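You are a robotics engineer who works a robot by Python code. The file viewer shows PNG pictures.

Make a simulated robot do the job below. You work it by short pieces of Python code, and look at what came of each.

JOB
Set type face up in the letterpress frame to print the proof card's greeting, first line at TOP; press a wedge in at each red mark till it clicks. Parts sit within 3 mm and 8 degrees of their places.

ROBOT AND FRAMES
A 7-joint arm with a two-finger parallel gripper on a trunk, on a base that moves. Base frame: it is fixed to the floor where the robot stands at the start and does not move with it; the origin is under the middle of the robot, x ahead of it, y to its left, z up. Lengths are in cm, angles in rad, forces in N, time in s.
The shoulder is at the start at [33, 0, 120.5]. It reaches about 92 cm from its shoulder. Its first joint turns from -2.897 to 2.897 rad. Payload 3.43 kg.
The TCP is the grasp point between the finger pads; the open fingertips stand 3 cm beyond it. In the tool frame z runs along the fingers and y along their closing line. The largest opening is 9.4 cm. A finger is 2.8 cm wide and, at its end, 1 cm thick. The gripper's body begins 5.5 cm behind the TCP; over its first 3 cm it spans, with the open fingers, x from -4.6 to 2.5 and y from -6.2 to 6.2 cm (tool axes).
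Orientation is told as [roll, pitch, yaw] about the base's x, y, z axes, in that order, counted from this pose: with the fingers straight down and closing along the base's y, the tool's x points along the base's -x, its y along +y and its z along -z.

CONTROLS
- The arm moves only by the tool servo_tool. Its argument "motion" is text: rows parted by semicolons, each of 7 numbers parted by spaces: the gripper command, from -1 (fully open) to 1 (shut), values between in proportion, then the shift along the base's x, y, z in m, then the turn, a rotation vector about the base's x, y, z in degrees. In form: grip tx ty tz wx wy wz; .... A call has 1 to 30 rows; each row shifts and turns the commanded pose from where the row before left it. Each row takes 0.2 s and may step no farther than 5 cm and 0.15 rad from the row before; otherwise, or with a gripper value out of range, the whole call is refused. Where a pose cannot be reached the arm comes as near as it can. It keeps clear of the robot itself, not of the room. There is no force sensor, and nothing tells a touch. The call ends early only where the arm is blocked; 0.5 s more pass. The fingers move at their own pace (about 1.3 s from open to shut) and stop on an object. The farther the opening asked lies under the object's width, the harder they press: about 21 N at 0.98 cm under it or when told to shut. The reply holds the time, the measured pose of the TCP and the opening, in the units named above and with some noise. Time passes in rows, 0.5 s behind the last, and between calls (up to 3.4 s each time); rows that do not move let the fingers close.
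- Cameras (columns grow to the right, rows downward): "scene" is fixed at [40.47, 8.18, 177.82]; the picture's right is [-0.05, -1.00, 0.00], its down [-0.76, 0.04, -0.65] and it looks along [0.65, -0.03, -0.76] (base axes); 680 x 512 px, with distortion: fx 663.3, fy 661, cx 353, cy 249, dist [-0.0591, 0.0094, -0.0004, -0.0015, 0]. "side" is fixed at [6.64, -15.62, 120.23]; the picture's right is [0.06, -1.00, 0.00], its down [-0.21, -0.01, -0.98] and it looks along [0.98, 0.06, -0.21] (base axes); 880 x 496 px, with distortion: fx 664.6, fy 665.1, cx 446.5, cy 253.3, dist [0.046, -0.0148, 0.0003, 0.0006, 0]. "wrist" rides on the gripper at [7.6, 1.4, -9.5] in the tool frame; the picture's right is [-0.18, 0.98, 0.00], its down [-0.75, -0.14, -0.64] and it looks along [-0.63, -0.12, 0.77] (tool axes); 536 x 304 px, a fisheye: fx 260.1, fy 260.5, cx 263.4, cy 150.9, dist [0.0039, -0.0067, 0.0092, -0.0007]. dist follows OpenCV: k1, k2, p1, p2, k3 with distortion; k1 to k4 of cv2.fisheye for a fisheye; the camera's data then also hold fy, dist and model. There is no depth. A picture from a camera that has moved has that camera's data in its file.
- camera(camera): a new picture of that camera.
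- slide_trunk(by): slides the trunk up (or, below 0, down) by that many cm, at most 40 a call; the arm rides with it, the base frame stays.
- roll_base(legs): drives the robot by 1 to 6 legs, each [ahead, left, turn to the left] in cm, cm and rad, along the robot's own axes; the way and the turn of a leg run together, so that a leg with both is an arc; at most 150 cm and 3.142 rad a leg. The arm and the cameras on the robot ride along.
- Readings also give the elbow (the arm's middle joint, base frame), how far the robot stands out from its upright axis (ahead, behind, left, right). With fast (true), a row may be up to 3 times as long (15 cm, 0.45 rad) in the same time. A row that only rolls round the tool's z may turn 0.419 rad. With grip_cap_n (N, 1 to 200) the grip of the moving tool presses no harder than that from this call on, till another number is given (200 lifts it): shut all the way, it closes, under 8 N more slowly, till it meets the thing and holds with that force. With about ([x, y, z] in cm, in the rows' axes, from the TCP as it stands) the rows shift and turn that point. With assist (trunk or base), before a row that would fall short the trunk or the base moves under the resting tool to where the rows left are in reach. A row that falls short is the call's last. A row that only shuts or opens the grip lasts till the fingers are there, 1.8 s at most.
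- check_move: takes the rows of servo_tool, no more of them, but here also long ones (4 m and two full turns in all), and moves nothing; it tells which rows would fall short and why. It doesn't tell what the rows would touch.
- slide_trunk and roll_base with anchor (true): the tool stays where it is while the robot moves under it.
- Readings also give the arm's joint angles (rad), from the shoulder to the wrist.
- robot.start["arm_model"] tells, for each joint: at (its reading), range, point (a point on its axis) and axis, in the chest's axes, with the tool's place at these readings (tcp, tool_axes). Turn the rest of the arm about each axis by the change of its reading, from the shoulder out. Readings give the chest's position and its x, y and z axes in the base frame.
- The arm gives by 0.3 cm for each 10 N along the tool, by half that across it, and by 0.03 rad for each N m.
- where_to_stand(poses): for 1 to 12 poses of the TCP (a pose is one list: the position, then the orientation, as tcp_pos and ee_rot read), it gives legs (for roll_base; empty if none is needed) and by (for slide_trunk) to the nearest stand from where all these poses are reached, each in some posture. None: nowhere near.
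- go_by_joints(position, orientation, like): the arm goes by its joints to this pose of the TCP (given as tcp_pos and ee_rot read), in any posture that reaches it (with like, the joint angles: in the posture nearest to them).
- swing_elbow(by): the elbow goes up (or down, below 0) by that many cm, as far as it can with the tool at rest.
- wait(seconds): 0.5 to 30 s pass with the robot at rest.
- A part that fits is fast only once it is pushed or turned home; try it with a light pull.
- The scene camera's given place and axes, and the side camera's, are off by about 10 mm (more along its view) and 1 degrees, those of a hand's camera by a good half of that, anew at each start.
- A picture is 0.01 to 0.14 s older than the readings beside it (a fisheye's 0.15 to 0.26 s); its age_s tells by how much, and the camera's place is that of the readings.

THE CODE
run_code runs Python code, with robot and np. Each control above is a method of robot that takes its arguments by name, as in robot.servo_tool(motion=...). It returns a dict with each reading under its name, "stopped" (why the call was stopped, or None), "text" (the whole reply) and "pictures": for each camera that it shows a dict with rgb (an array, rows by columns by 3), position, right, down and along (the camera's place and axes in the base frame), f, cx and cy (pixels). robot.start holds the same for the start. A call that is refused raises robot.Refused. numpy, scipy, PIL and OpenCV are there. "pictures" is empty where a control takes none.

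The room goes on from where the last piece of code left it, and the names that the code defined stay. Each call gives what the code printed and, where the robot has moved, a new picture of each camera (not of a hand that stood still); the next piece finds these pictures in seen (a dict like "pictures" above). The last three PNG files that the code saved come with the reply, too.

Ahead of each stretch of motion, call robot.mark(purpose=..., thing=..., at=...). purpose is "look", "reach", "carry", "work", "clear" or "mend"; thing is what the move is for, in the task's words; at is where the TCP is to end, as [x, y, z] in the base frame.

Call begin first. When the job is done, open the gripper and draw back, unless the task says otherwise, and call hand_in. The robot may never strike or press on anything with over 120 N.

Request:
begin()

```text
The code runs in /workdir/runs/start0.
time: 0.0
tcp_pos: [57.97, -30.46, 115.93]
ee_rot: [0.002, -0.001, -0.001]
opening: 9.38
joint angles: [0.002, 1.569, 1.112, 1.868, -1.712, -2.011, -1.901]
elbow: [70.18, -3.38, 121.98]
trunk travel left (down, up): [-40.0, 21.0]
robot x, y, heading: [0.4, 0.23, -0.003]
stands out: [76.4, 45.0, 34.0, 37.7]
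chest position: [33.03, 0.09, 120.42]
chest axes: [[1.0, 0.0, -0.0002], [0.0, 1.0, 0.0], [0.0002, 0.0, 1.0]]
at 0 s; pictures: scene, wrist, side
```

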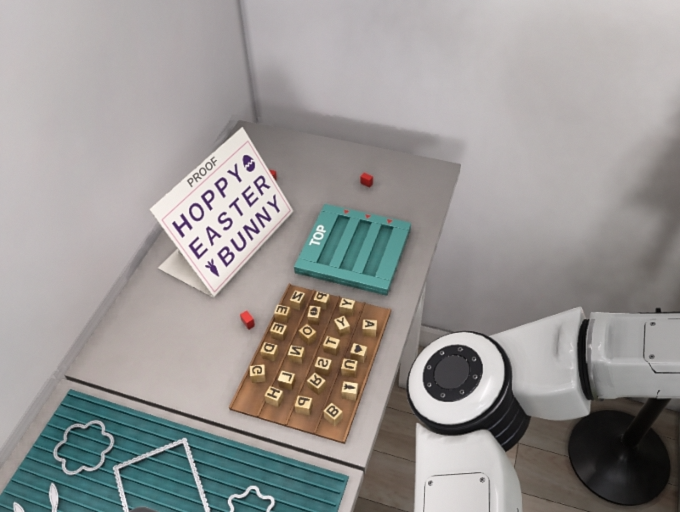

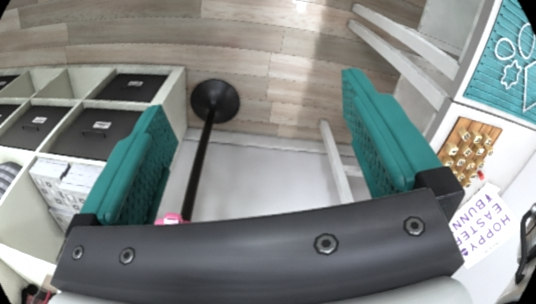

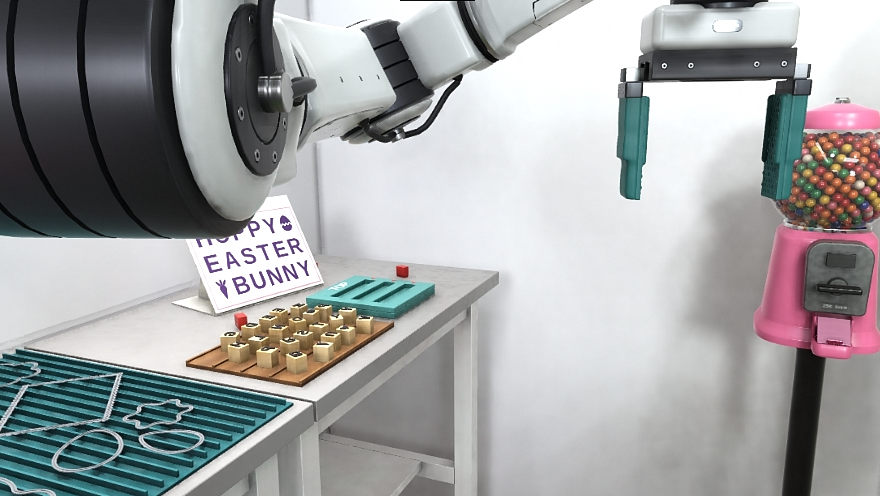

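```python
import cv2, json
from PIL import Image
S=robot.start
print({k:(v if k not in('pictures',) else list(v.keys())) for k,v in S.items()})
for c,p in S['pictures'].items():
    print(c,{k:v for k,v in p.items() if k!='rgb'})
def crop(rgb,x0,y0,x1,y1,s,name):
    im=Image.fromarray(rgb).crop((x0,y0,x1,y1)).resize((int((x1-x0)*s),int((y1-y0)*s)),Image.BICUBIC); im.save(name)
crop(S['pictures']['scene']['rgb'],220,270,400,450,6,'a.png')
crop(S['pictures']['scene']['rgb'],140,110,440,330,4,'b.png')
crop(S['pictures']['side']['rgb'],160,180,460,400,4,'c.png')
```

```text
{'stopped': None, 'text': 'time: 0.0\ntcp_pos: [57.97, -30.46, 115.93]\nee_rot: [0.002, -0.001, -0.001]\nopening: 9.38\njoint angles: [0.002, 1.569, 1.112, 1.868, -1.712, -2.011, -1.901]\nelbow: [70.18, -3.38, 121.98]\ntrunk travel left (down, up): [-40.0, 21.0]\nrobot x, y, heading: [0.4, 0.23, -0.003]\nstands out: [76.4, 45.0, 34.0, 37.7]\nchest position: [33.03, 0.09, 120.42]\nchest axes: [[1.0, 0.0, -0.0002], [0.0, 1.0, 0.0], [0.0002, 0.0, 1.0]]', 'time': 0.0, 'tcp_pos': [57.97, -30.46, 115.93], 'ee_rot': [0.002, -0.001, -0.001], 'opening': 9.38, 'joint angles': [0.002, 1.569, 1.112, 1.868, -1.712, -2.011, -1.901], 'elbow': [70.18, -3.38, 121.98], 'trunk travel left (down, up)': [-40.0, 21.0], 'robot x, y, heading': [0.4, 0.23, -0.003], 'stands out': [76.4, 45.0, 34.0, 37.7], 'chest position': [33.03, 0.09, 120.42], 'chest axes': [[1.0, 0.0, -0.0002], [0.0, 1.0, 0.0], [0.0002, 0.0, 1.0]], 'pictures': ['scene', 'wrist', 'side'], 'arm_model': {'at': [0.00122, 1.56905, 1.11108, 1.86733, -1.71287, -2.00992, -1.89997], 'range': [[-2.86234, 2.86234], [-1.15192, 2.16421], [-2.56563, 2.56563], [0.03491, 2.56563], [-2.86234, 2.86234], [-2.00713, 2.00713], [-3.00197, 3.00197]], 'point': [[-0.03, 0.0, 10.03],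 [-0.02, 0.0, 0.03], [11.11, -0.01, 0.01], [37.07, -3.4, 1.64], [37.58, -13.41, 6.59], [24.92, -30.49, 16.09], [24.93, -30.48, 9.09]], 'axis': [[0.0002, 0.0, -1.0], [-0.0012, -1.0, 0.0], [1.0, -0.0012, -0.0015], [-0.0019, -0.4437, -0.8962], [-0.2925, -0.8567, 0.4248], [-0.9464, 0.3231, -0.0001], [0.0002, 0.0004, -1.0]], 'slides': [False, False, False, False, False, False, False], 'tcp': [24.93, -30.48, -4.41], 'tool_axes': [[-1.0, -0.0001, -0.0002], [-0.0001, 1.0, 0.0004], [0.0002, 0.0004, -1.0]]}}
scene {'position': array([ 40.47,   8.18, 177.82]), 'right': array([-0.0487, -0.9988,  0.    ]), 'down': array([-0.759,  0.037, -0.65 ]), 'along': array([ 0.6492, -0.0316, -0.7599]), 'f': 663.3, 'cx': 353.0, 'cy': 249.0, 'fy': 661.0, 'dist': array([-0.0591,  0.0094, -0.0004, -0.0015,  0.    ]), 'model': 'radial', 'age_s': 0.117}
wrist {'position': array([ 50.25, -29.01, 125.6 ]), 'right': array([1.829e-01, 9.831e-01, 4.000e-04]), 'down': array([ 0.7538, -0.1406,  0.6418]), 'along': array([ 0.6311, -0.117 , -0.7669]), 'f': 260.1, 'cx': 263.4, 'cy': 150.9, 'fy': 260.5, 'dist': array([ 0.0039, -0.0067,  0.0092, -0.0007]), 'model': 'fisheye', 'age_s': 0.2}
side {'position': array([  6.64, -15.62, 120.23]), 'right': array([ 0.0589, -0.9983,  0.    ]), 'down': array([-0.2073, -0.0122, -0.9782]), 'along': array([ 0.9765,  0.0577, -0.2076]), 'f': 664.6, 'cx': 446.5, 'cy': 253.3, 'fy': 665.1, 'dist': array([ 0.046 , -0.0148,  0.0003,  0.0006,  0.    ]), 'model': 'radial', 'age_s': 0.099}
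at 0 s; pictures: a.png, b.png, c.png
```

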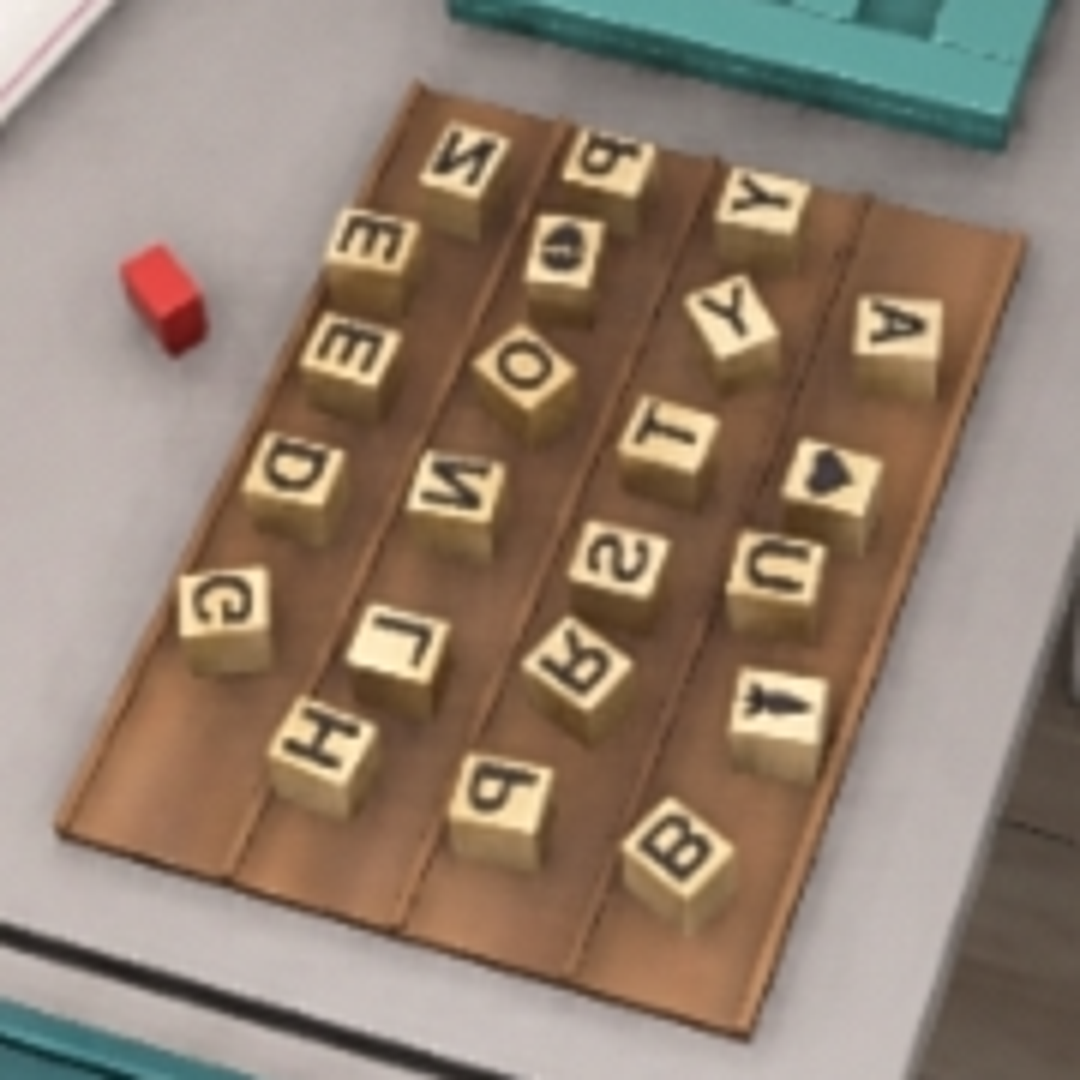

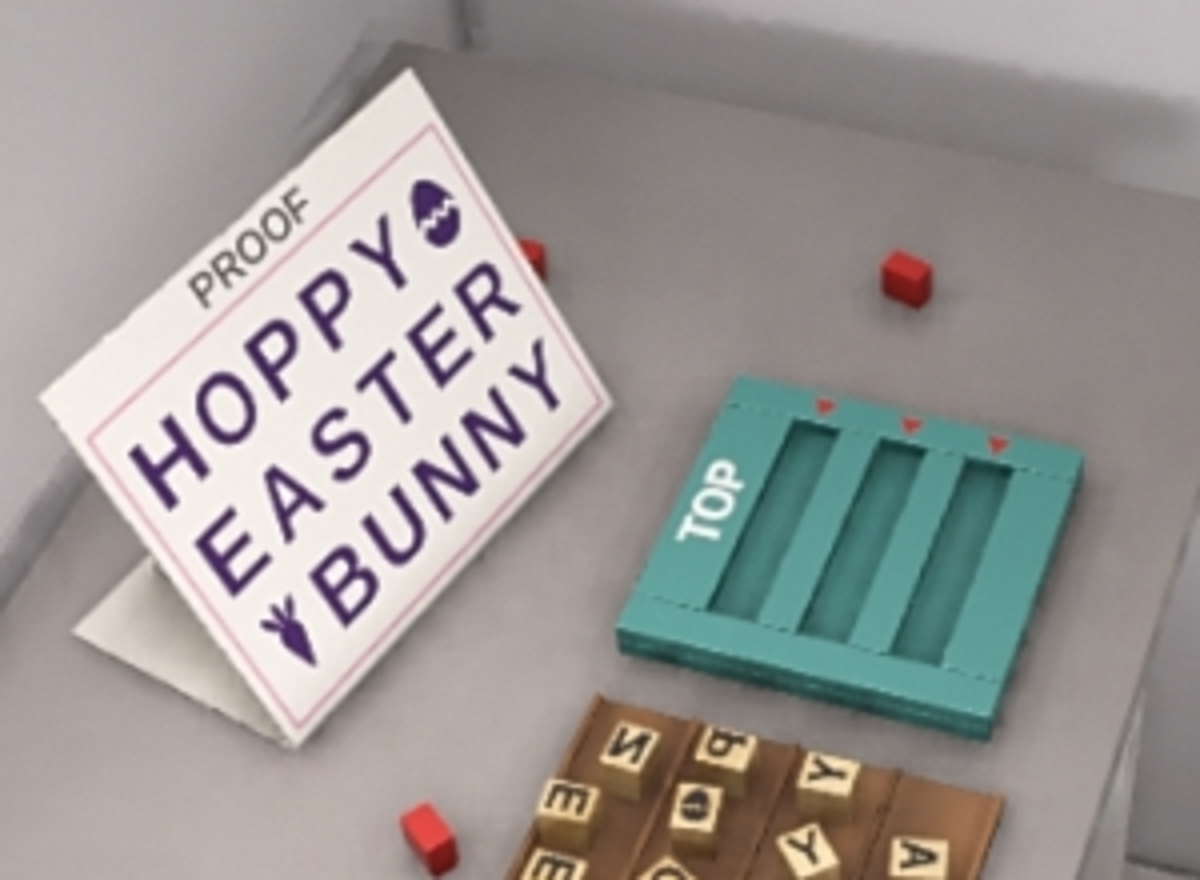

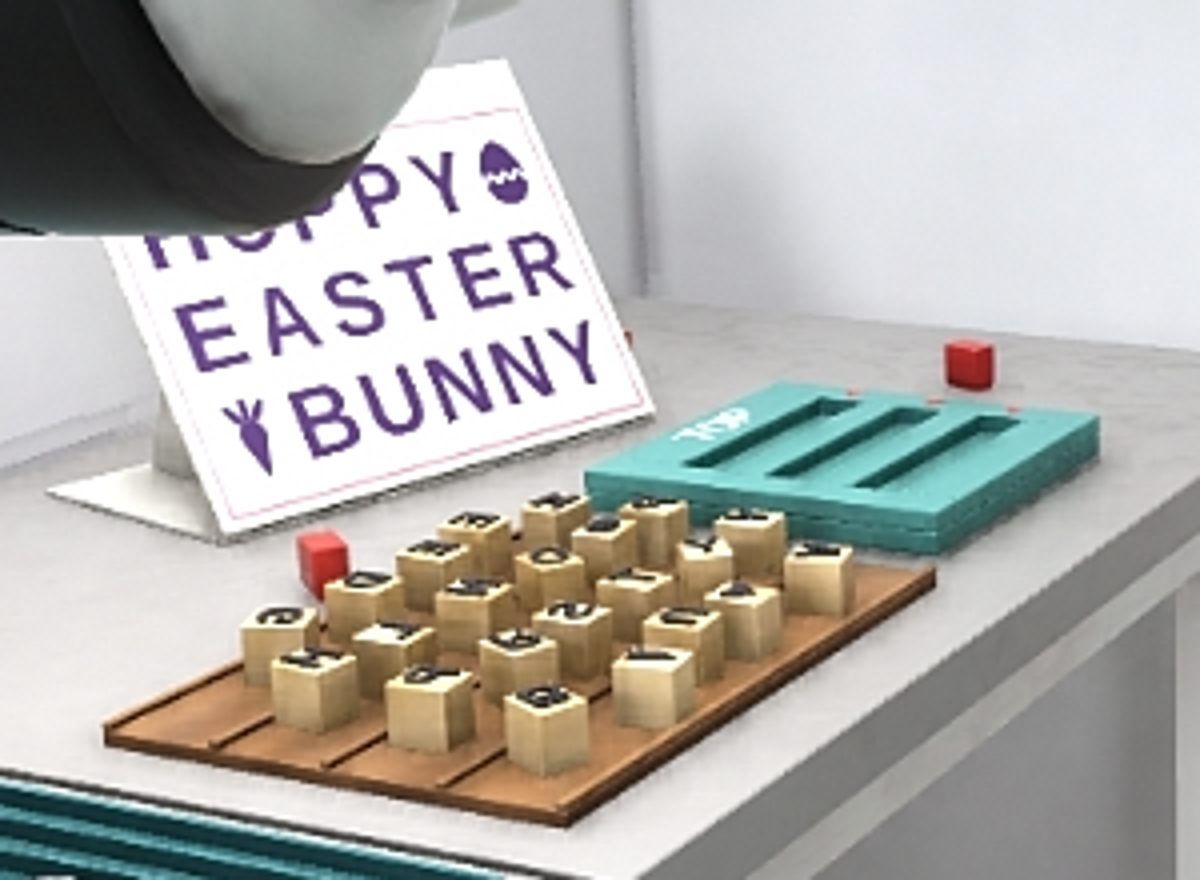

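```python
from scipy.spatial.transform import Rotation as Rot
from scipy.optimize import least_squares
def camR(p): return np.array([p['right'],p['down'],p['along']],float)
def K_(p): return np.array([[p['f'],0,p['cx']],[0,p.get('fy',p['f']),p['cy']],[0,0,1.]])
def proj(p,X):
    X=np.atleast_2d(np.array(X,float)); c=(X-p['position'])@camR(p).T
    d=np.array(p['dist'],float)
    if p['model']=='fisheye':
        r=np.hypot(c[:,0],c[:,1]); th=np.arctan2(r,c[:,2]); t2=th*th
        td=th*(1+d[0]*t2+d[1]*t2**2+d[2]*t2**3+d[3]*t2**4); s=td/np.maximum(r,1e-9)
        x=c[:,0]*s;y=c[:,1]*s
    else:
        a=c[:,0]/c[:,2];b=c[:,1]/c[:,2];r2=a*a+b*b;k=1+d[0]*r2+d[1]*r2**2+d[4]*r2**3
        x=a*k+2*d[2]*a*b+d[3]*(r2+2*a*a); y=b*k+d[2]*(r2+2*b*b)+2*d[3]*a*b
    return np.c_[p['f']*x+p['cx'],p['fy']*y+p['cy']]
def ray(p,uv):
    uv=np.atleast_2d(np.array(uv,float)); d=np.array(p['dist'],float)
    if p['model']=='fisheye':
        x=(uv[:,0]-p['cx'])/p['f'];y=(uv[:,1]-p['cy'])/p['fy'];td=np.hypot(x,y);th=td.copy()
        for _ in range(20):
            t2=th*th; th=td/(1+d[0]*t2+d[1]*t2**2+d[2]*t2**3+d[3]*t2**4)
        s=np.sin(th)/np.maximum(td,1e-9); c=np.c_[x*s,y*s,np.cos(th)]
    else:
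        n=cv2.undistortPoints(uv.reshape(-1,1,2),K_(p),d).reshape(-1,2); c=np.c_[n,np.ones(len(n))]
    v=c@camR(p); return v/np.linalg.norm(v,axis=1,keepdims=True)
def onz(p,uv,z):
    v=ray(p,uv); t=(z-p['position'][2])/v[:,2]; return p['position']+v*t[:,None]
def tri(obs):
    A=np.zeros((3,3));b=np.zeros(3)
    for p,uv in obs:
        v=ray(p,uv)[0];M=np.eye(3)-np.outer(v,v);A+=M;b+=M@p['position']
    X=np.linalg.solve(A,b); return X,[np.round(proj(p,X)[0]-uv,1) for p,uv in obs]
def avgpic(c,n=6):
    ps=[robot.camera(camera=c)['pictures'][c] for _ in range(n)]
    p=dict(ps[-1]); p['rgb']=np.mean([q['rgb'].astype(float) for q in ps],0).round().astype(np.uint8); return p
sc0=avgpic('scene',8); sd0=avgpic('side',8)
A=lambda u,v:np.array([220+u/6-.5,270+v/6-.5]);B=lambda u,v:np.array([140+u/4-.5,110+v/4-.5]);C=lambda u,v:np.array([160+u/4-.5,180+v/4-.5])
np.set_printoptions(precision=2,suppress=True,linewidth=160)
pairs={'fr NL':(B(617,627),C(585,470)),'fr NR':(B(993,714),C(938,514)),'fr FR':(B(1084,449),C(1099,414)),'fr FL':(B(741,375),C(780,381)),
'tray NL':(A(57,828),C(105,727)),'tray NR':(A(752,1030),C(567,812)),'tray FR':(A(1025,232),C(935,569)),
'B':(A(677,848),C(546,695)),'H':(A(323,740),C(314,657)),'A':(A(900,325),C(819,550)),'G':(A(224,600),C(279,616)),
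'wedge':(B(908,265),C(969,343)),'tabFR':((460,164),(499,271)),'card bl':(B(295,745),C(222,537)),'card br':(B(613,403),C(655,415)),'card tr':(B(411,67),C(504,59))}
for k,(a,b) in pairs.items(): print(k,*tri([(sc0,np.array(a)),(sd0,np.array(b))]))
crop(sc0['rgb'],220,270,400,450,6,'a.png')
crop(sc0['rgb'],280,190,420,305,8,'b.png')
crop(sd0['rgb'],290,250,450,330,8,'c.png')
```

```text
fr NL [112.33  14.51  89.92] [array([ 1.7, -0.7]), array([-2. ,  0.5])]
fr NR [106.87  -1.11  89.9 ] [array([ 1.6, -0.6]), array([-1.8,  0.5])]
fr FR [121.31  -6.39  90.32] [array([ 1.4, -0.5]), array([-1.5,  0.4])]
fr FL [126.73   9.    90.3 ] [array([ 1.1, -0.4]), array([-1.2,  0.3])]
tray NL [87.25 23.88 88.11] [array([ 3. , -1.6]), array([-4.1,  0.8])]
tray NR [81.12  6.9  88.06] [array([ 3.2, -1.5]), array([-4.3,  1.1])]
tray FR [103.64  -1.37  88.67] [array([ 1.9, -0.7]), array([-2.2,  0.6])]
B [84.83  8.52 90.37] [array([ 3.3, -1.5]), array([-4.3,  1.1])]
H [88.18 17.14 90.29] [array([ 2.9, -1.5]), array([-3.9,  0.8])]
A [99.4   2.34 90.68] [array([ 2.2, -0.9]), array([-2.6,  0.7])]
G [92.21 19.79 90.3 ] [array([ 2.5, -1.2]), array([-3.2,  0.7])]
wedge [133.3    0.88  90.73] [array([ 1. , -0.4]), array([-1.1,  0.3])]
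tabFR [138.09 -18.24  88.65] [array([ 1.4, -0.5]), array([-1.4,  0.4])]
card bl [107.97  28.18  88.17] [array([ 1.4, -0.7]), array([-1.8,  0.3])]
card br [126.94  15.04  88.52] [array([ 1. , -0.4]), array([-1.1,  0.3])]
card tr [131.87  22.8  104.76] [array([ 0.5, -0.2]), array([-0.6,  0.1])]
at 0 s; pictures: a.png, b.png, c.png
```

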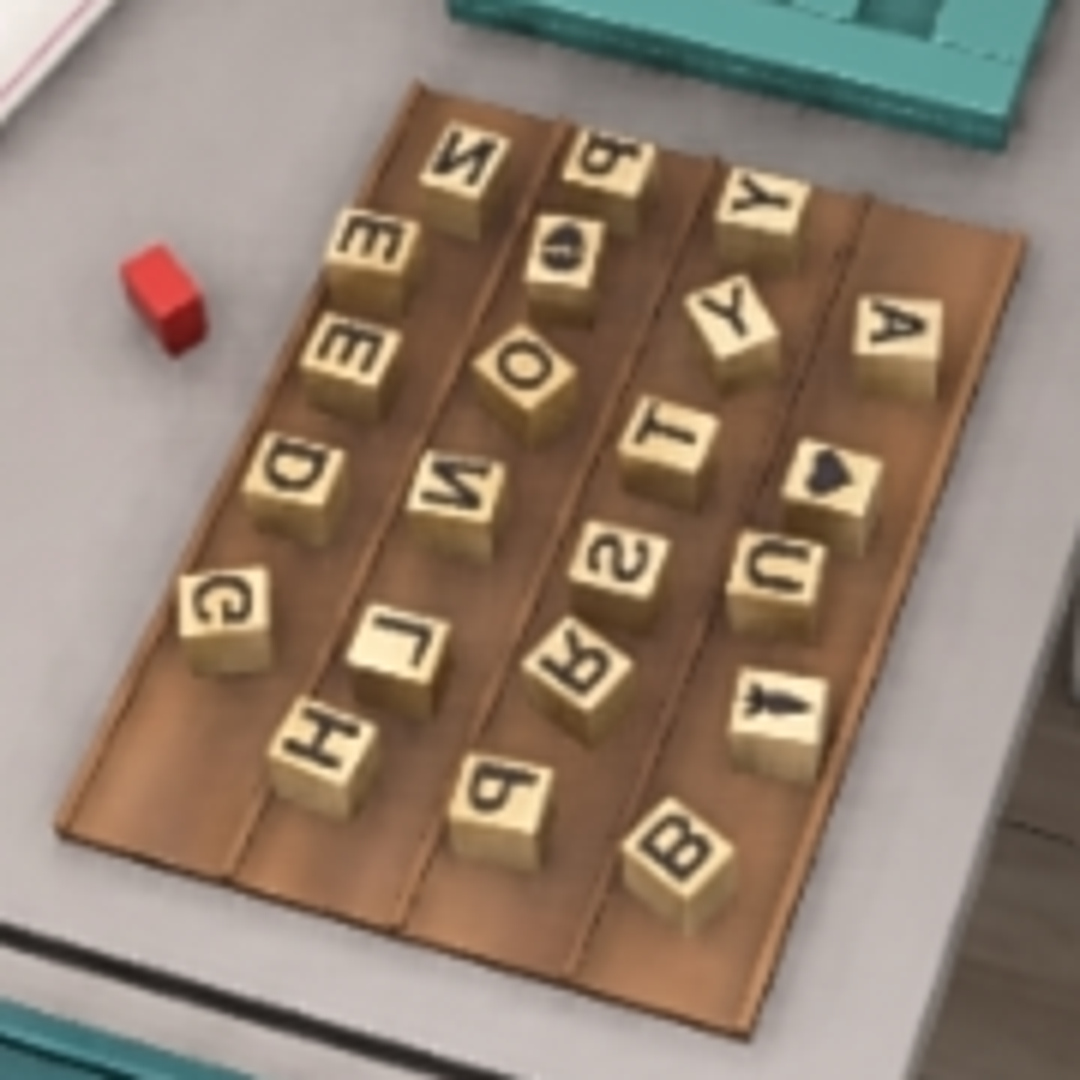

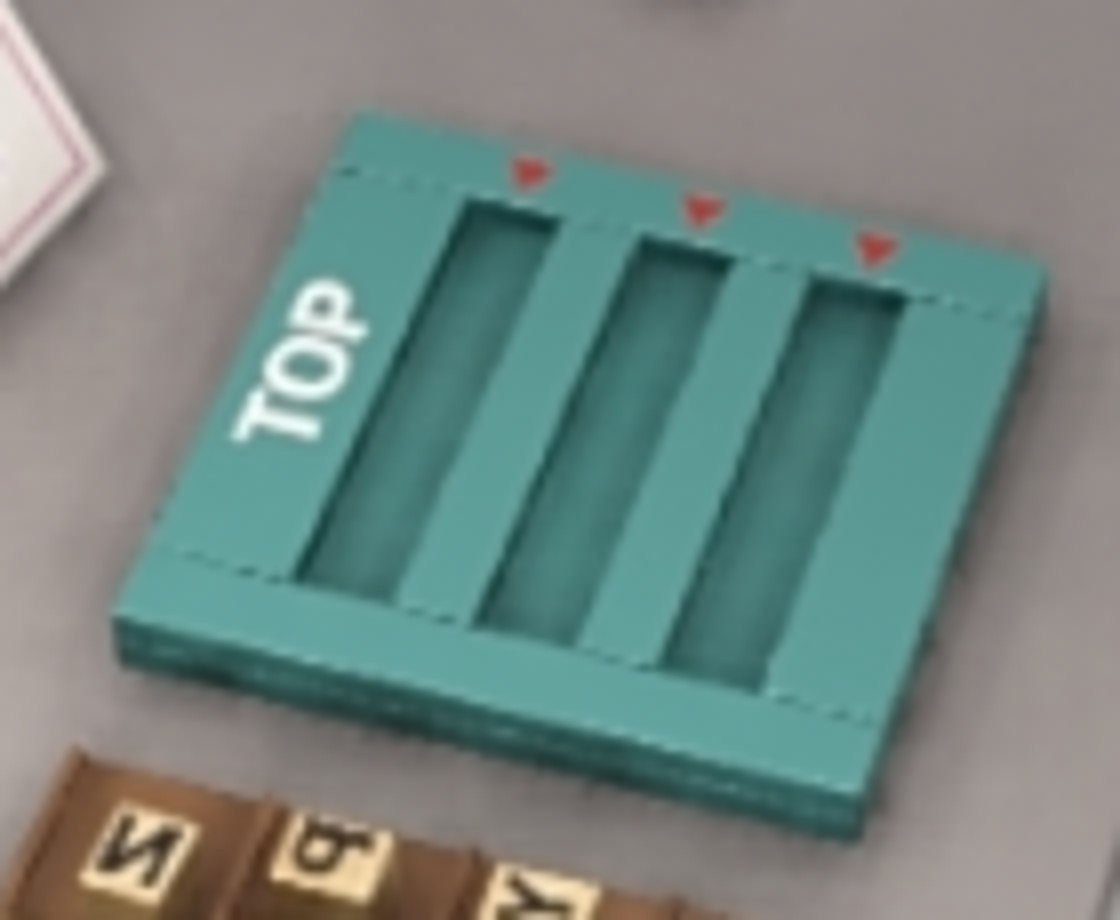

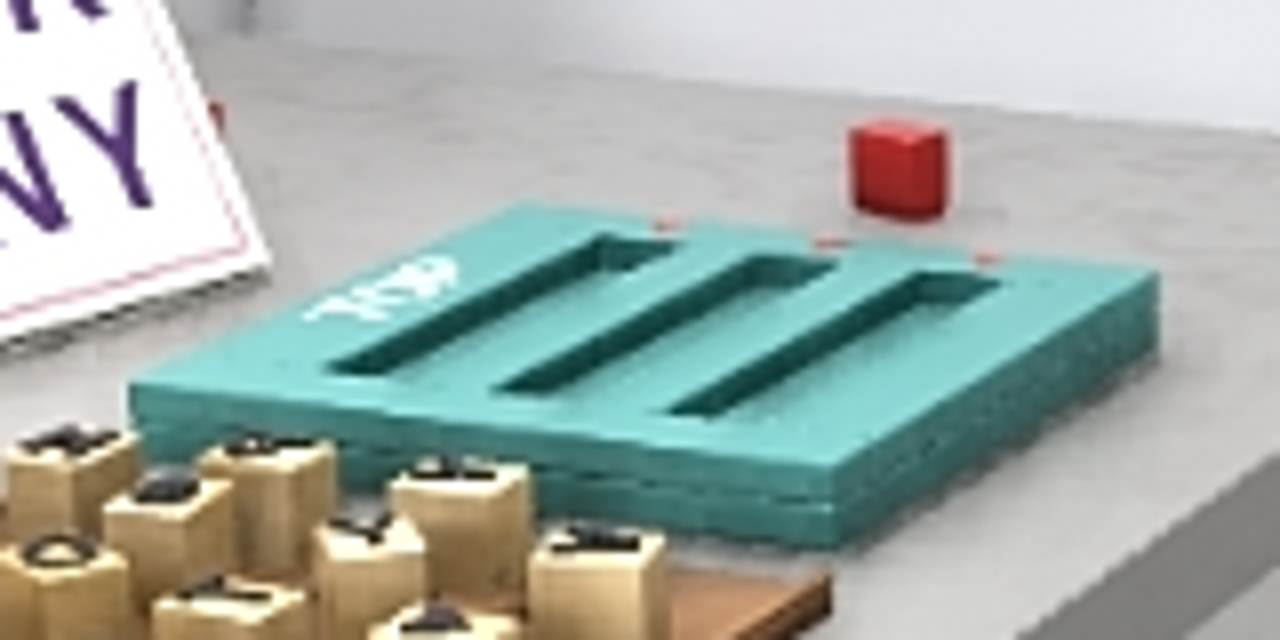

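```python
def topview(p,z,c,ang,w,h,s,interp=cv2.INTER_CUBIC):
    # image right = direction ang, image up = ang+90
    eu=np.array([np.cos(ang),np.sin(ang),0]);ev=np.array([-np.sin(ang),np.cos(ang),0])
    W,H=int(w*s),int(h*s); gx,gy=np.meshgrid((np.arange(W)-W/2)/s,-(np.arange(H)-H/2)/s)
    X=np.array([c[0],c[1],z])+gx[...,None]*eu+gy[...,None]*ev
    uv=proj(p,X.reshape(-1,3)).reshape(H,W,2).astype(np.float32)
    return cv2.remap(p['rgb'],uv[...,0],uv[...,1],interp)
def save(im,n): Image.fromarray(im).save(n)
ANG=np.radians(-19.5)
save(topview(sc0,90.4,(105,8),ANG,70,44,20),'a.png')
wr0=avgpic('wrist',4)
crop(wr0['rgb'],0,0,536,304,2.5,'b.png')
print('table pts',onz(sc0,[(460,164),(365,468),(356,512),(240,121),(68,377)],88.2))
print('stand',onz(sc0,[(619,457),(570,455),(670,460),(620,410),(620,505)],1.5), onz(wr0,[(215,100),(190,100),(240,100)],1.5))
print('wall',onz(sc0,[(425,340),(440,345)],0),onz(wr0,[(190,140),(320,143),(345,143)],0))
print('legs',onz(wr0,[(352,8),(352,22),(323,122)],0))
print('shelf',onz(wr0,[(184,140),(184,68)],0))
print('wedges',onz(sc0,[(367,177),(273,172),(246,317)],90.4))
print('gumball',tri([(sd0,np.array([806,450])),(wr0,np.array([195,180]))]))
crop(sd0['rgb'],0,0,880,496,1.6,'c.png')
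```

```text
table pts [[138.46 -18.07  88.2 ]
 [ 76.72   4.73  88.2 ]
 [ 70.66   6.29  88.2 ]
 [154.32  26.82  88.2 ]
 [ 93.15  49.55  88.2 ]]
stand [[110.84 -69.69   1.5 ]
 [112.31 -56.01   1.5 ]
 [109.01 -83.91   1.5 ]
 [125.06 -74.32   1.5 ]
 [ 97.55 -65.97   1.5 ]] [[111.96 -67.3    1.5 ]
 [108.89 -81.16   1.5 ]
 [114.75 -53.84   1.5 ]]
wall [[153.32 -20.12   0.  ]
 [151.22 -24.62   0.  ]] [[136.5  -91.62   0.  ]
 [153.77 -12.29   0.  ]
 [156.68   3.93  -0.  ]]
legs [[ 73.93   9.73  -0.  ]
 [ 81.1    9.25   0.  ]
 [138.29  -9.69   0.  ]]
shelf [[135.73 -95.51   0.  ]
 [ 90.37 -78.73  -0.  ]]
wedges [[133.2    0.98  90.4 ]
 [135.49  19.    90.4 ]
 [101.67  22.3   90.4 ]]
gumball (array([103.57, -62.67,  69.92]), [array([-12.3,  -0.8]), array([-5. , -0.2])])
at 0 s; pictures: a.png, b.png, c.png
```

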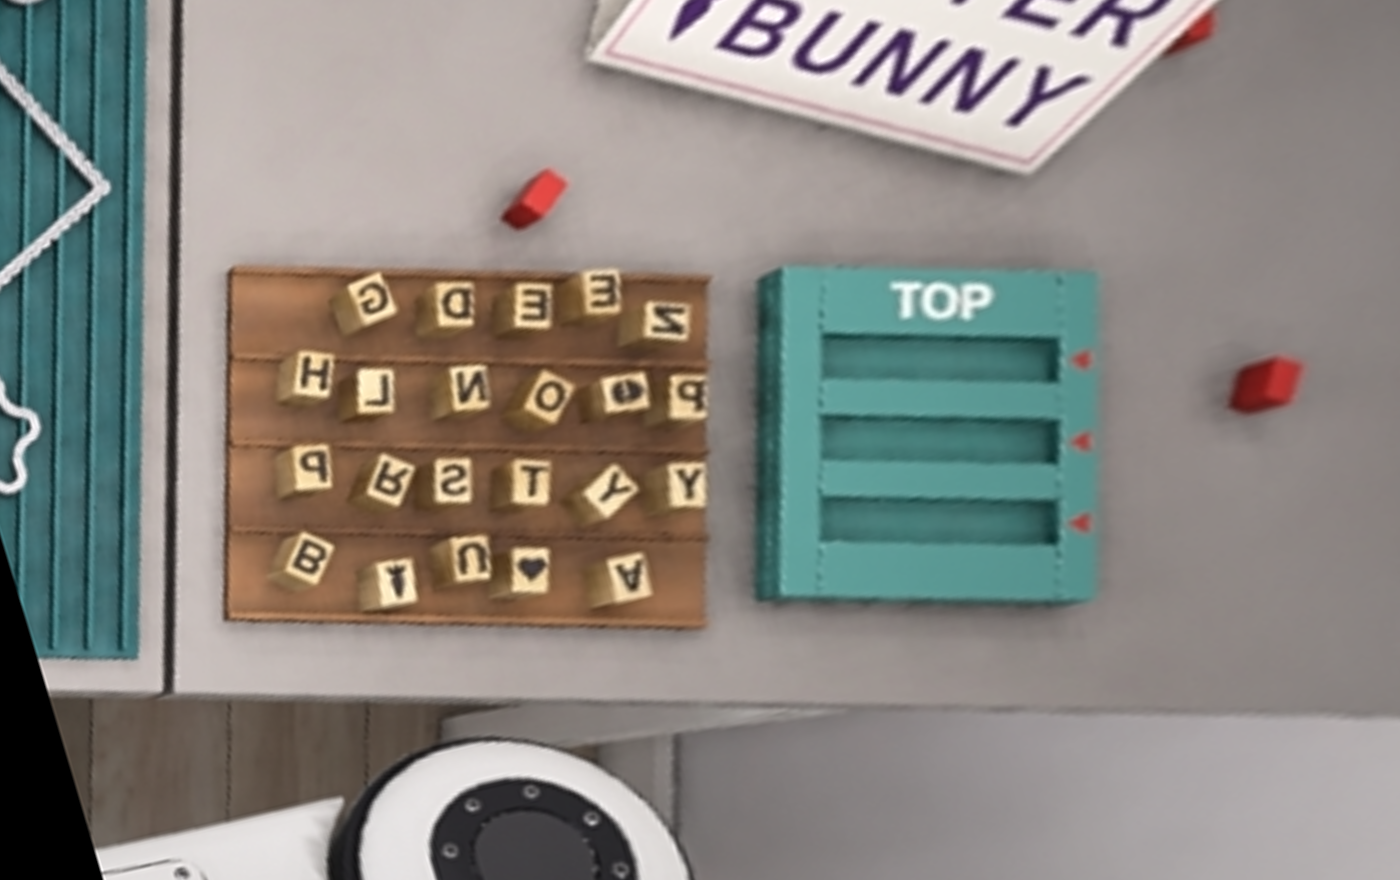

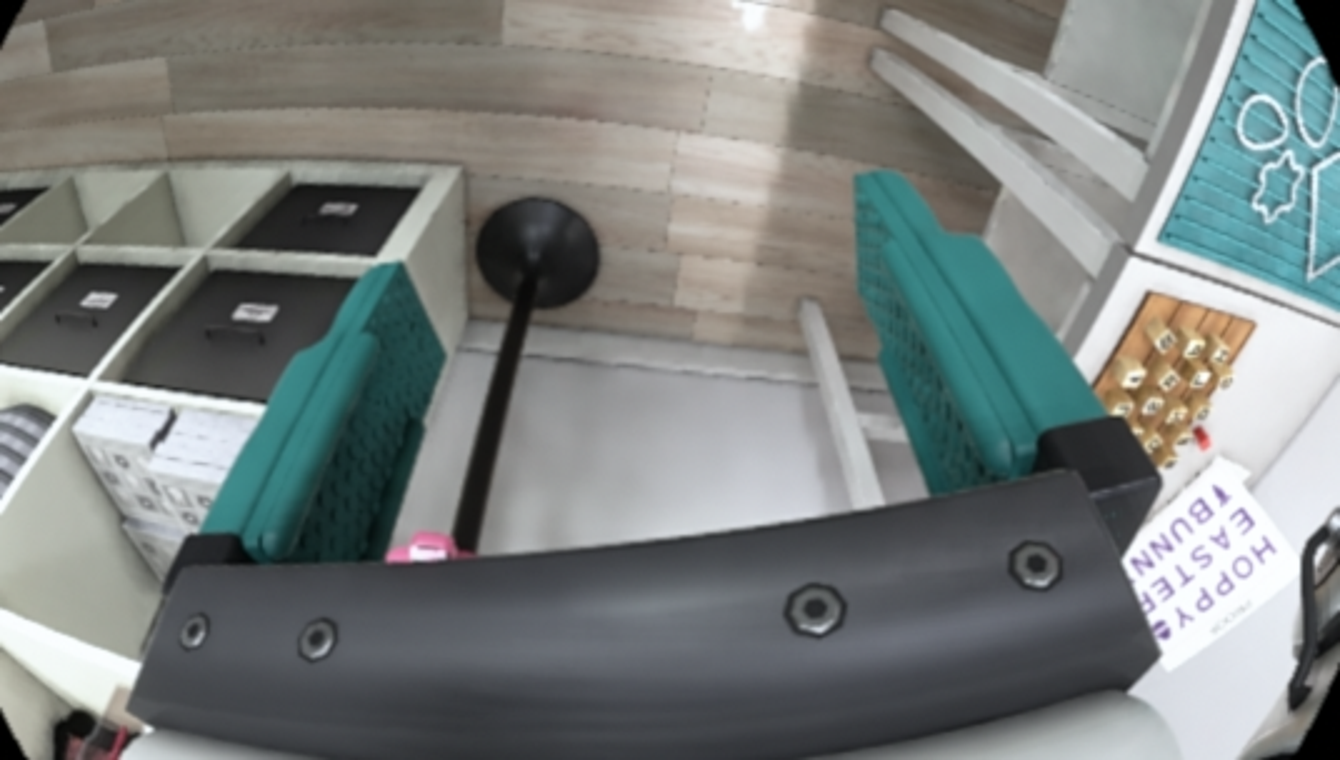

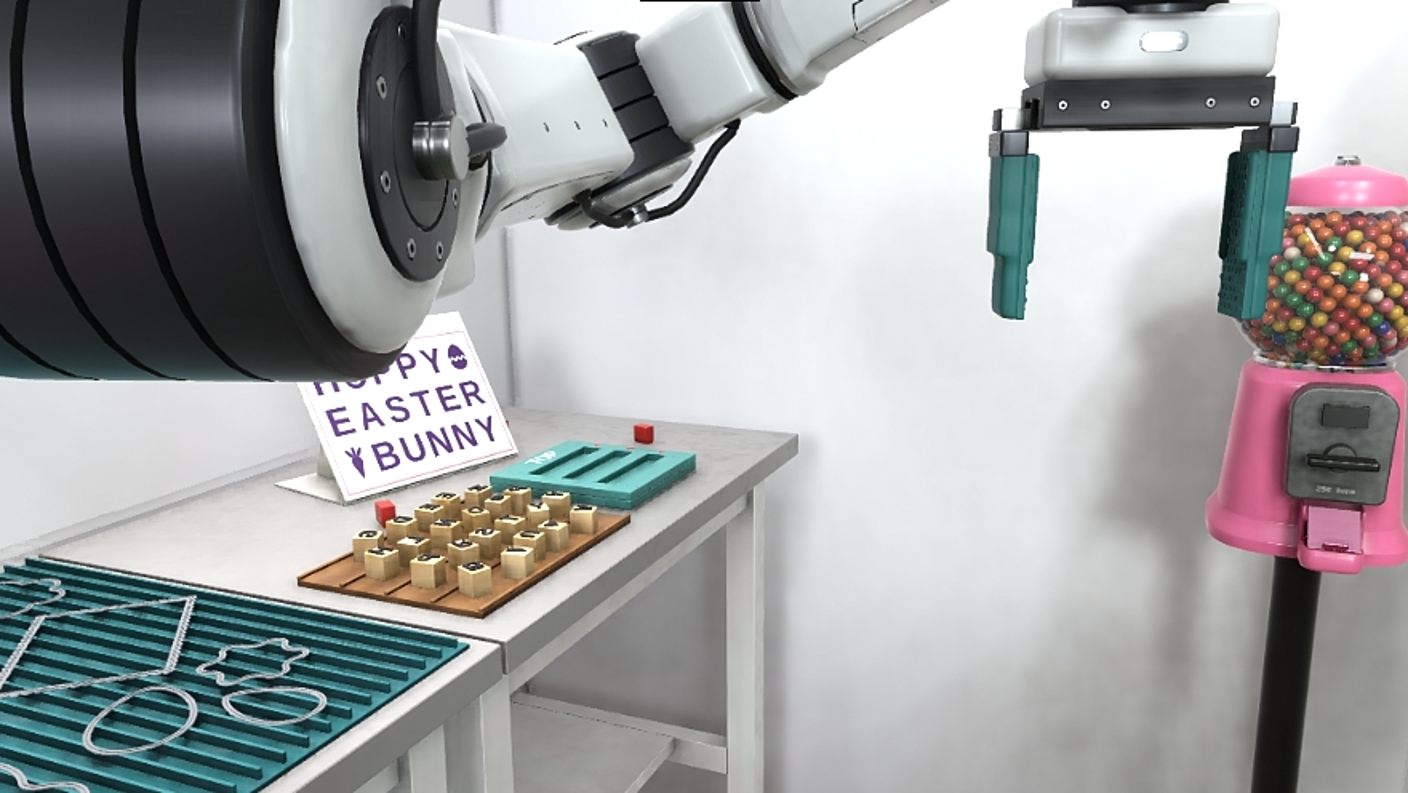

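```python
ANG=np.radians(-20.0); O=np.array([116.8,4.0,0]); eu=np.array([np.cos(ANG),np.sin(ANG),0]); ev=np.array([-np.sin(ANG),np.cos(ANG),0]); ez=np.array([0,0,1.])
def T2B(u,v,z): return O+u*eu+v*ev+z*ez
def B2T(X):
    X=np.atleast_2d(X)-O; return np.c_[X@eu,X@ev,X[:,2]]
print('teal edge wrist',B2T(onz(wr0,[(497,2),(453,99),(475,50)],88.2)))
print('teal edge side',B2T(onz(sd0,[(172,494),(312,403),(2,350)],88.2)))
print('legs',B2T(onz(wr0,[(352,8),(352,22),(323,122)],0)))
print('shelf',B2T(onz(wr0,[(184,140),(184,68),(100,66),(2,74)],0)))
print('stand',B2T(onz(sc0,[(619,457)],1.5)),B2T(onz(wr0,[(215,100)],1.5)))
print('floor seen',B2T(onz(wr0,[(20,10),(100,2),(200,2),(300,2),(400,2)],0)))
print('robot',B2T([0.4,0.23,0]))
def pose(u,v,z,yaw): return list(np.round(T2B(u,v,z),1))+[0,0,round(ANG+yaw,3)]
sets={'all':[pose(-32,-6,92,0),pose(-32,4,92,0),pose(-12,-3,92,0),pose(5,4,94,0),pose(16.3,2.7,92,0),pose(12.3,20.4,92,0),pose(-20,12,92,0),pose(5,4,102,0)],
'far':[pose(12.3,20.4,92,0)],'frame':[pose(5,4,94,0)],'w':[pose(16.3,2.7,92,0)],'corner':[pose(25,30,95,0)],'left':[pose(-40,30,95,0)]}
for k,v in sets.items():
    r=robot.where_to_stand(poses=[[float(a) for a in p] for p in v]); print(k,r['text'])
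```

```text
teal edge wrist [[-60.24 -14.13  88.2 ]
 [-39.26 -14.62  88.2 ]
 [-49.95 -14.93  88.2 ]]
teal edge side [[-58.43 -13.96  88.2 ]
 [-38.65 -14.48  88.2 ]
 [-40.58  34.3   88.2 ]]
legs [[-42.25  -9.27  -0.  ]
 [-35.35  -7.28   0.  ]
 [ 24.87  -5.51   0.  ]]
shelf [[  51.82  -87.04    0.  ]
 [   3.46  -86.78   -0.  ]
 [   5.44 -138.92    0.  ]
 [  11.63 -236.75    0.  ]]
stand [[ 19.61 -71.29   1.5 ]] [[ 19.84 -68.66   1.5 ]]
floor seen [[ -32.78 -199.73    0.  ]
 [ -31.8  -135.33   -0.  ]
 [ -32.06  -80.55    0.  ]
 [ -38.81  -34.47    0.  ]
 [ -53.41   14.54    0.  ]]
robot [[-108.09  -43.35    0.  ]]
all legs: [[52.5, -15.0, 0.0]]
by: 0.0
far legs: [[52.5, -15.0, 0.0], [0.0, 0.0, 0.262]]
by: 0.0
frame legs: [[37.5, 0.0, 0.0]]
by: 0.0
w legs: [[45.0, 0.0, 0.0]]
by: 0.0
corner legs: [[75.0, -22.5, 0.0], [0.0, 0.0, 0.262]]
by: 0.0
left legs: [[15.0, 7.5, 0.0]]
by: 0.0
at 0 s; pictures: scene, wrist, side
```

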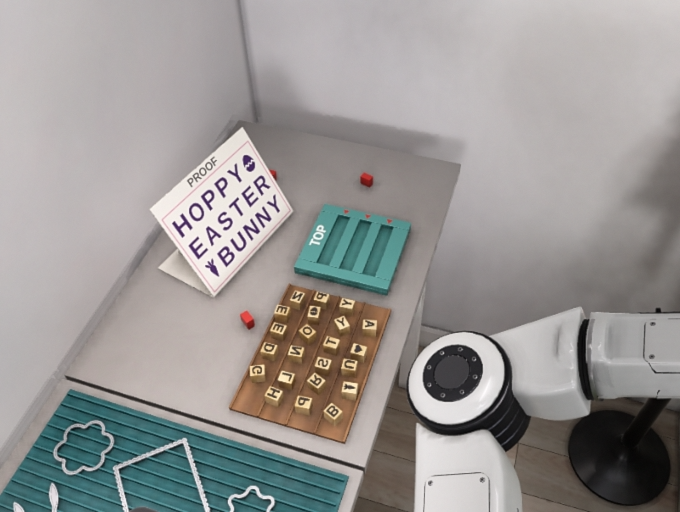

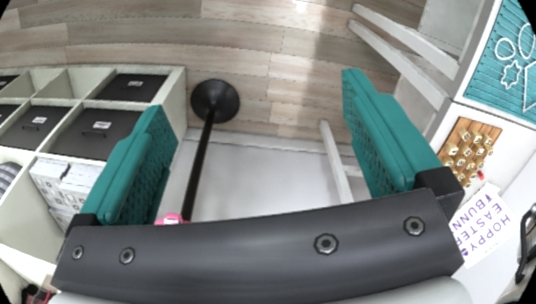

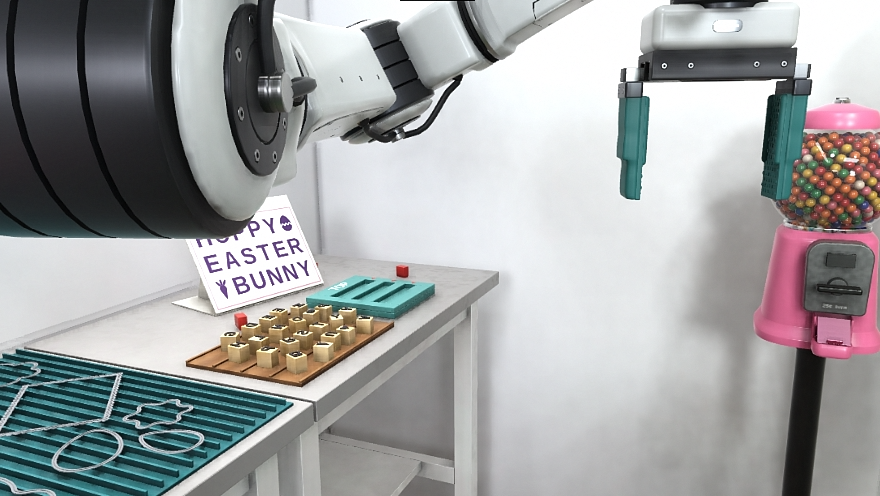

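```python
AM=S['arm_model']; q_at=np.array(AM['at']); AX=np.array(AM['axis']); AX/=np.linalg.norm(AX,axis=1,keepdims=True); PT=np.array(AM['point']); QR=np.array(AM['range'])
R0=np.diag([-1.,1,-1])
def fk(q):
    R=np.eye(3);t=np.zeros(3);pts=[]
    for i in range(7):
        pts.append(R@PT[i]+t)
        Ri=Rot.from_rotvec(AX[i]*(q[i]-q_at[i])).as_matrix(); t=t+R@(PT[i]-Ri@PT[i]); R=R@Ri
    return R@np.array(AM['tcp'])+t, R@np.array(AM['tool_axes']).T, np.array(pts)
def Rtool(rpy): return Rot.from_euler('xyz',rpy).as_matrix()@R0
print(fk(S['joint angles'])[0]+S['chest position'])
print(robot.check_move(motion='-1 0 0 0 0 0 -160')['text'])
print(robot.check_move(motion='-1 0.12 -0.05 0 0 0 -150')['text'])
for k,(u,v) in {'a':(20,10),'b':(30,-5),'c':(40,0),'d':(0,35),'e':(-15,35),'f':(10,30),'g':(35,20),'h':(45,-30),'i':(-30,45),'j':(15,42)}.items():
    r=robot.where_to_stand(poses=[[float(a) for a in pose(u,v,110,0)]]); print((u,v),r['text'].replace('\n',' '))
```

```text
[ 57.94 -30.38 115.97]
every row is in reach
every row is in reach
(20, 10) legs: [[52.5, -15.0, 0.0]] by: 10.0
(30, -5) legs: [[60.0, -22.5, 0.0]] by: 0.0
(40, 0) legs: [[67.5, -22.5, 0.0]] by: 0.0
(0, 35) legs: [[45.0, 0.0, 0.0], [0.0, 0.0, 0.262]] by: 10.0
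(-15, 35) legs: [[37.5, 7.5, 0.0]] by: 0.0
(10, 30) legs: [[67.5, -22.5, 0.0], [0.0, 0.0, 0.262]] by: 0.0
(35, 20) legs: [[75.0, -22.5, 0.0], [0.0, 0.0, 0.262]] by: 0.0
(45, -30) legs: [[60.0, -30.0, 0.0]] by: 0.0
(-30, 45) legs: [[37.5, 7.5, 0.0], [0.0, 0.0, 0.262]] by: 0.0
(15, 42) legs: [[97.5, -22.5, 0.0], [0.0, 0.0, 0.262]] by: 0.0
at 0 s; pictures: scene, wrist, side
```

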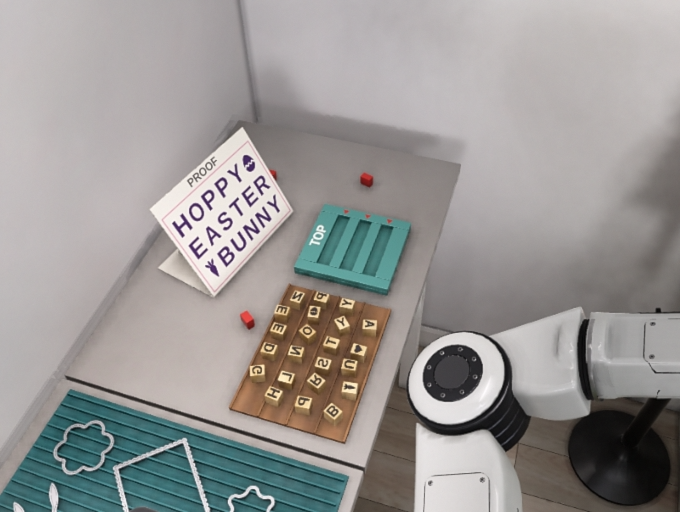

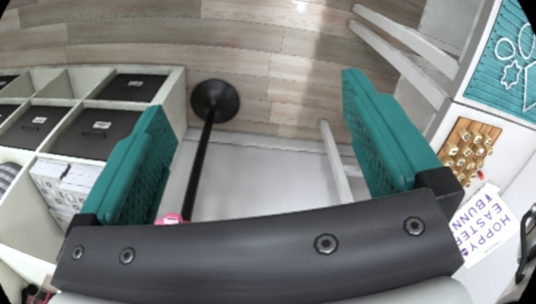

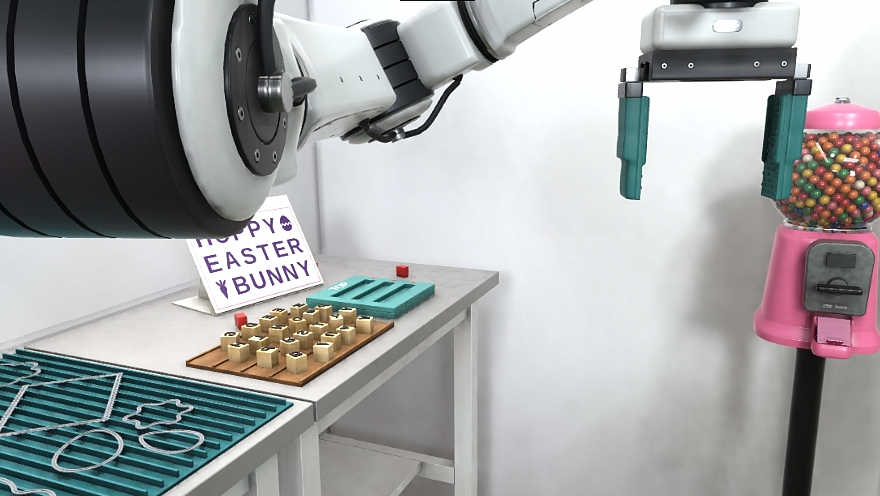

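```python
LOG=[]
def rows_text(rows): return '; '.join(' '.join(f'{x:.5f}' for x in r) for r in rows)
robot.mark(purpose='look',thing='floor round the base before driving',at=[68,-32,115])
n=18
s=np.linspace(0,1,n+1); 
rows=[[-1,0.10/n,-0.015/n,-0.01/n,0,0,-145/n] for i in range(n)]
r=robot.servo_tool(motion=rows_text(rows)); print(r['text'])
wr1=avgpic('wrist',3); crop(wr1['rgb'],0,0,536,304,2.5,'a.png')
save(topview(wr1,10,(20,-30),0,240,200,4),'b.png')
```

```text
time: 4.0
tcp_pos: [68.05, -31.8, 114.94]
ee_rot: [-0.004, 0.001, -2.531]
opening: 9.38
joint angles: [-0.113, 1.796, 1.398, 1.593, -1.805, -1.738, 1.012]
elbow: [69.18, 0.55, 129.22]
joints allow a turn about the tool's z of: [1.92, -3.316]
trunk travel left (down, up): [-40.0, 21.0]
robot x, y, heading: [0.4, 0.23, -0.003]
stands out: [79.7, 45.0, 34.0, 37.9]
chest position: [33.09, -0.1, 120.3]
chest axes: [[1.0, 0.0, -0.0001], [0.0, 1.0, 0.0], [0.0001, 0.0, 1.0]]
at 4 s; pictures: scene, wrist, side, a.png, b.png
```

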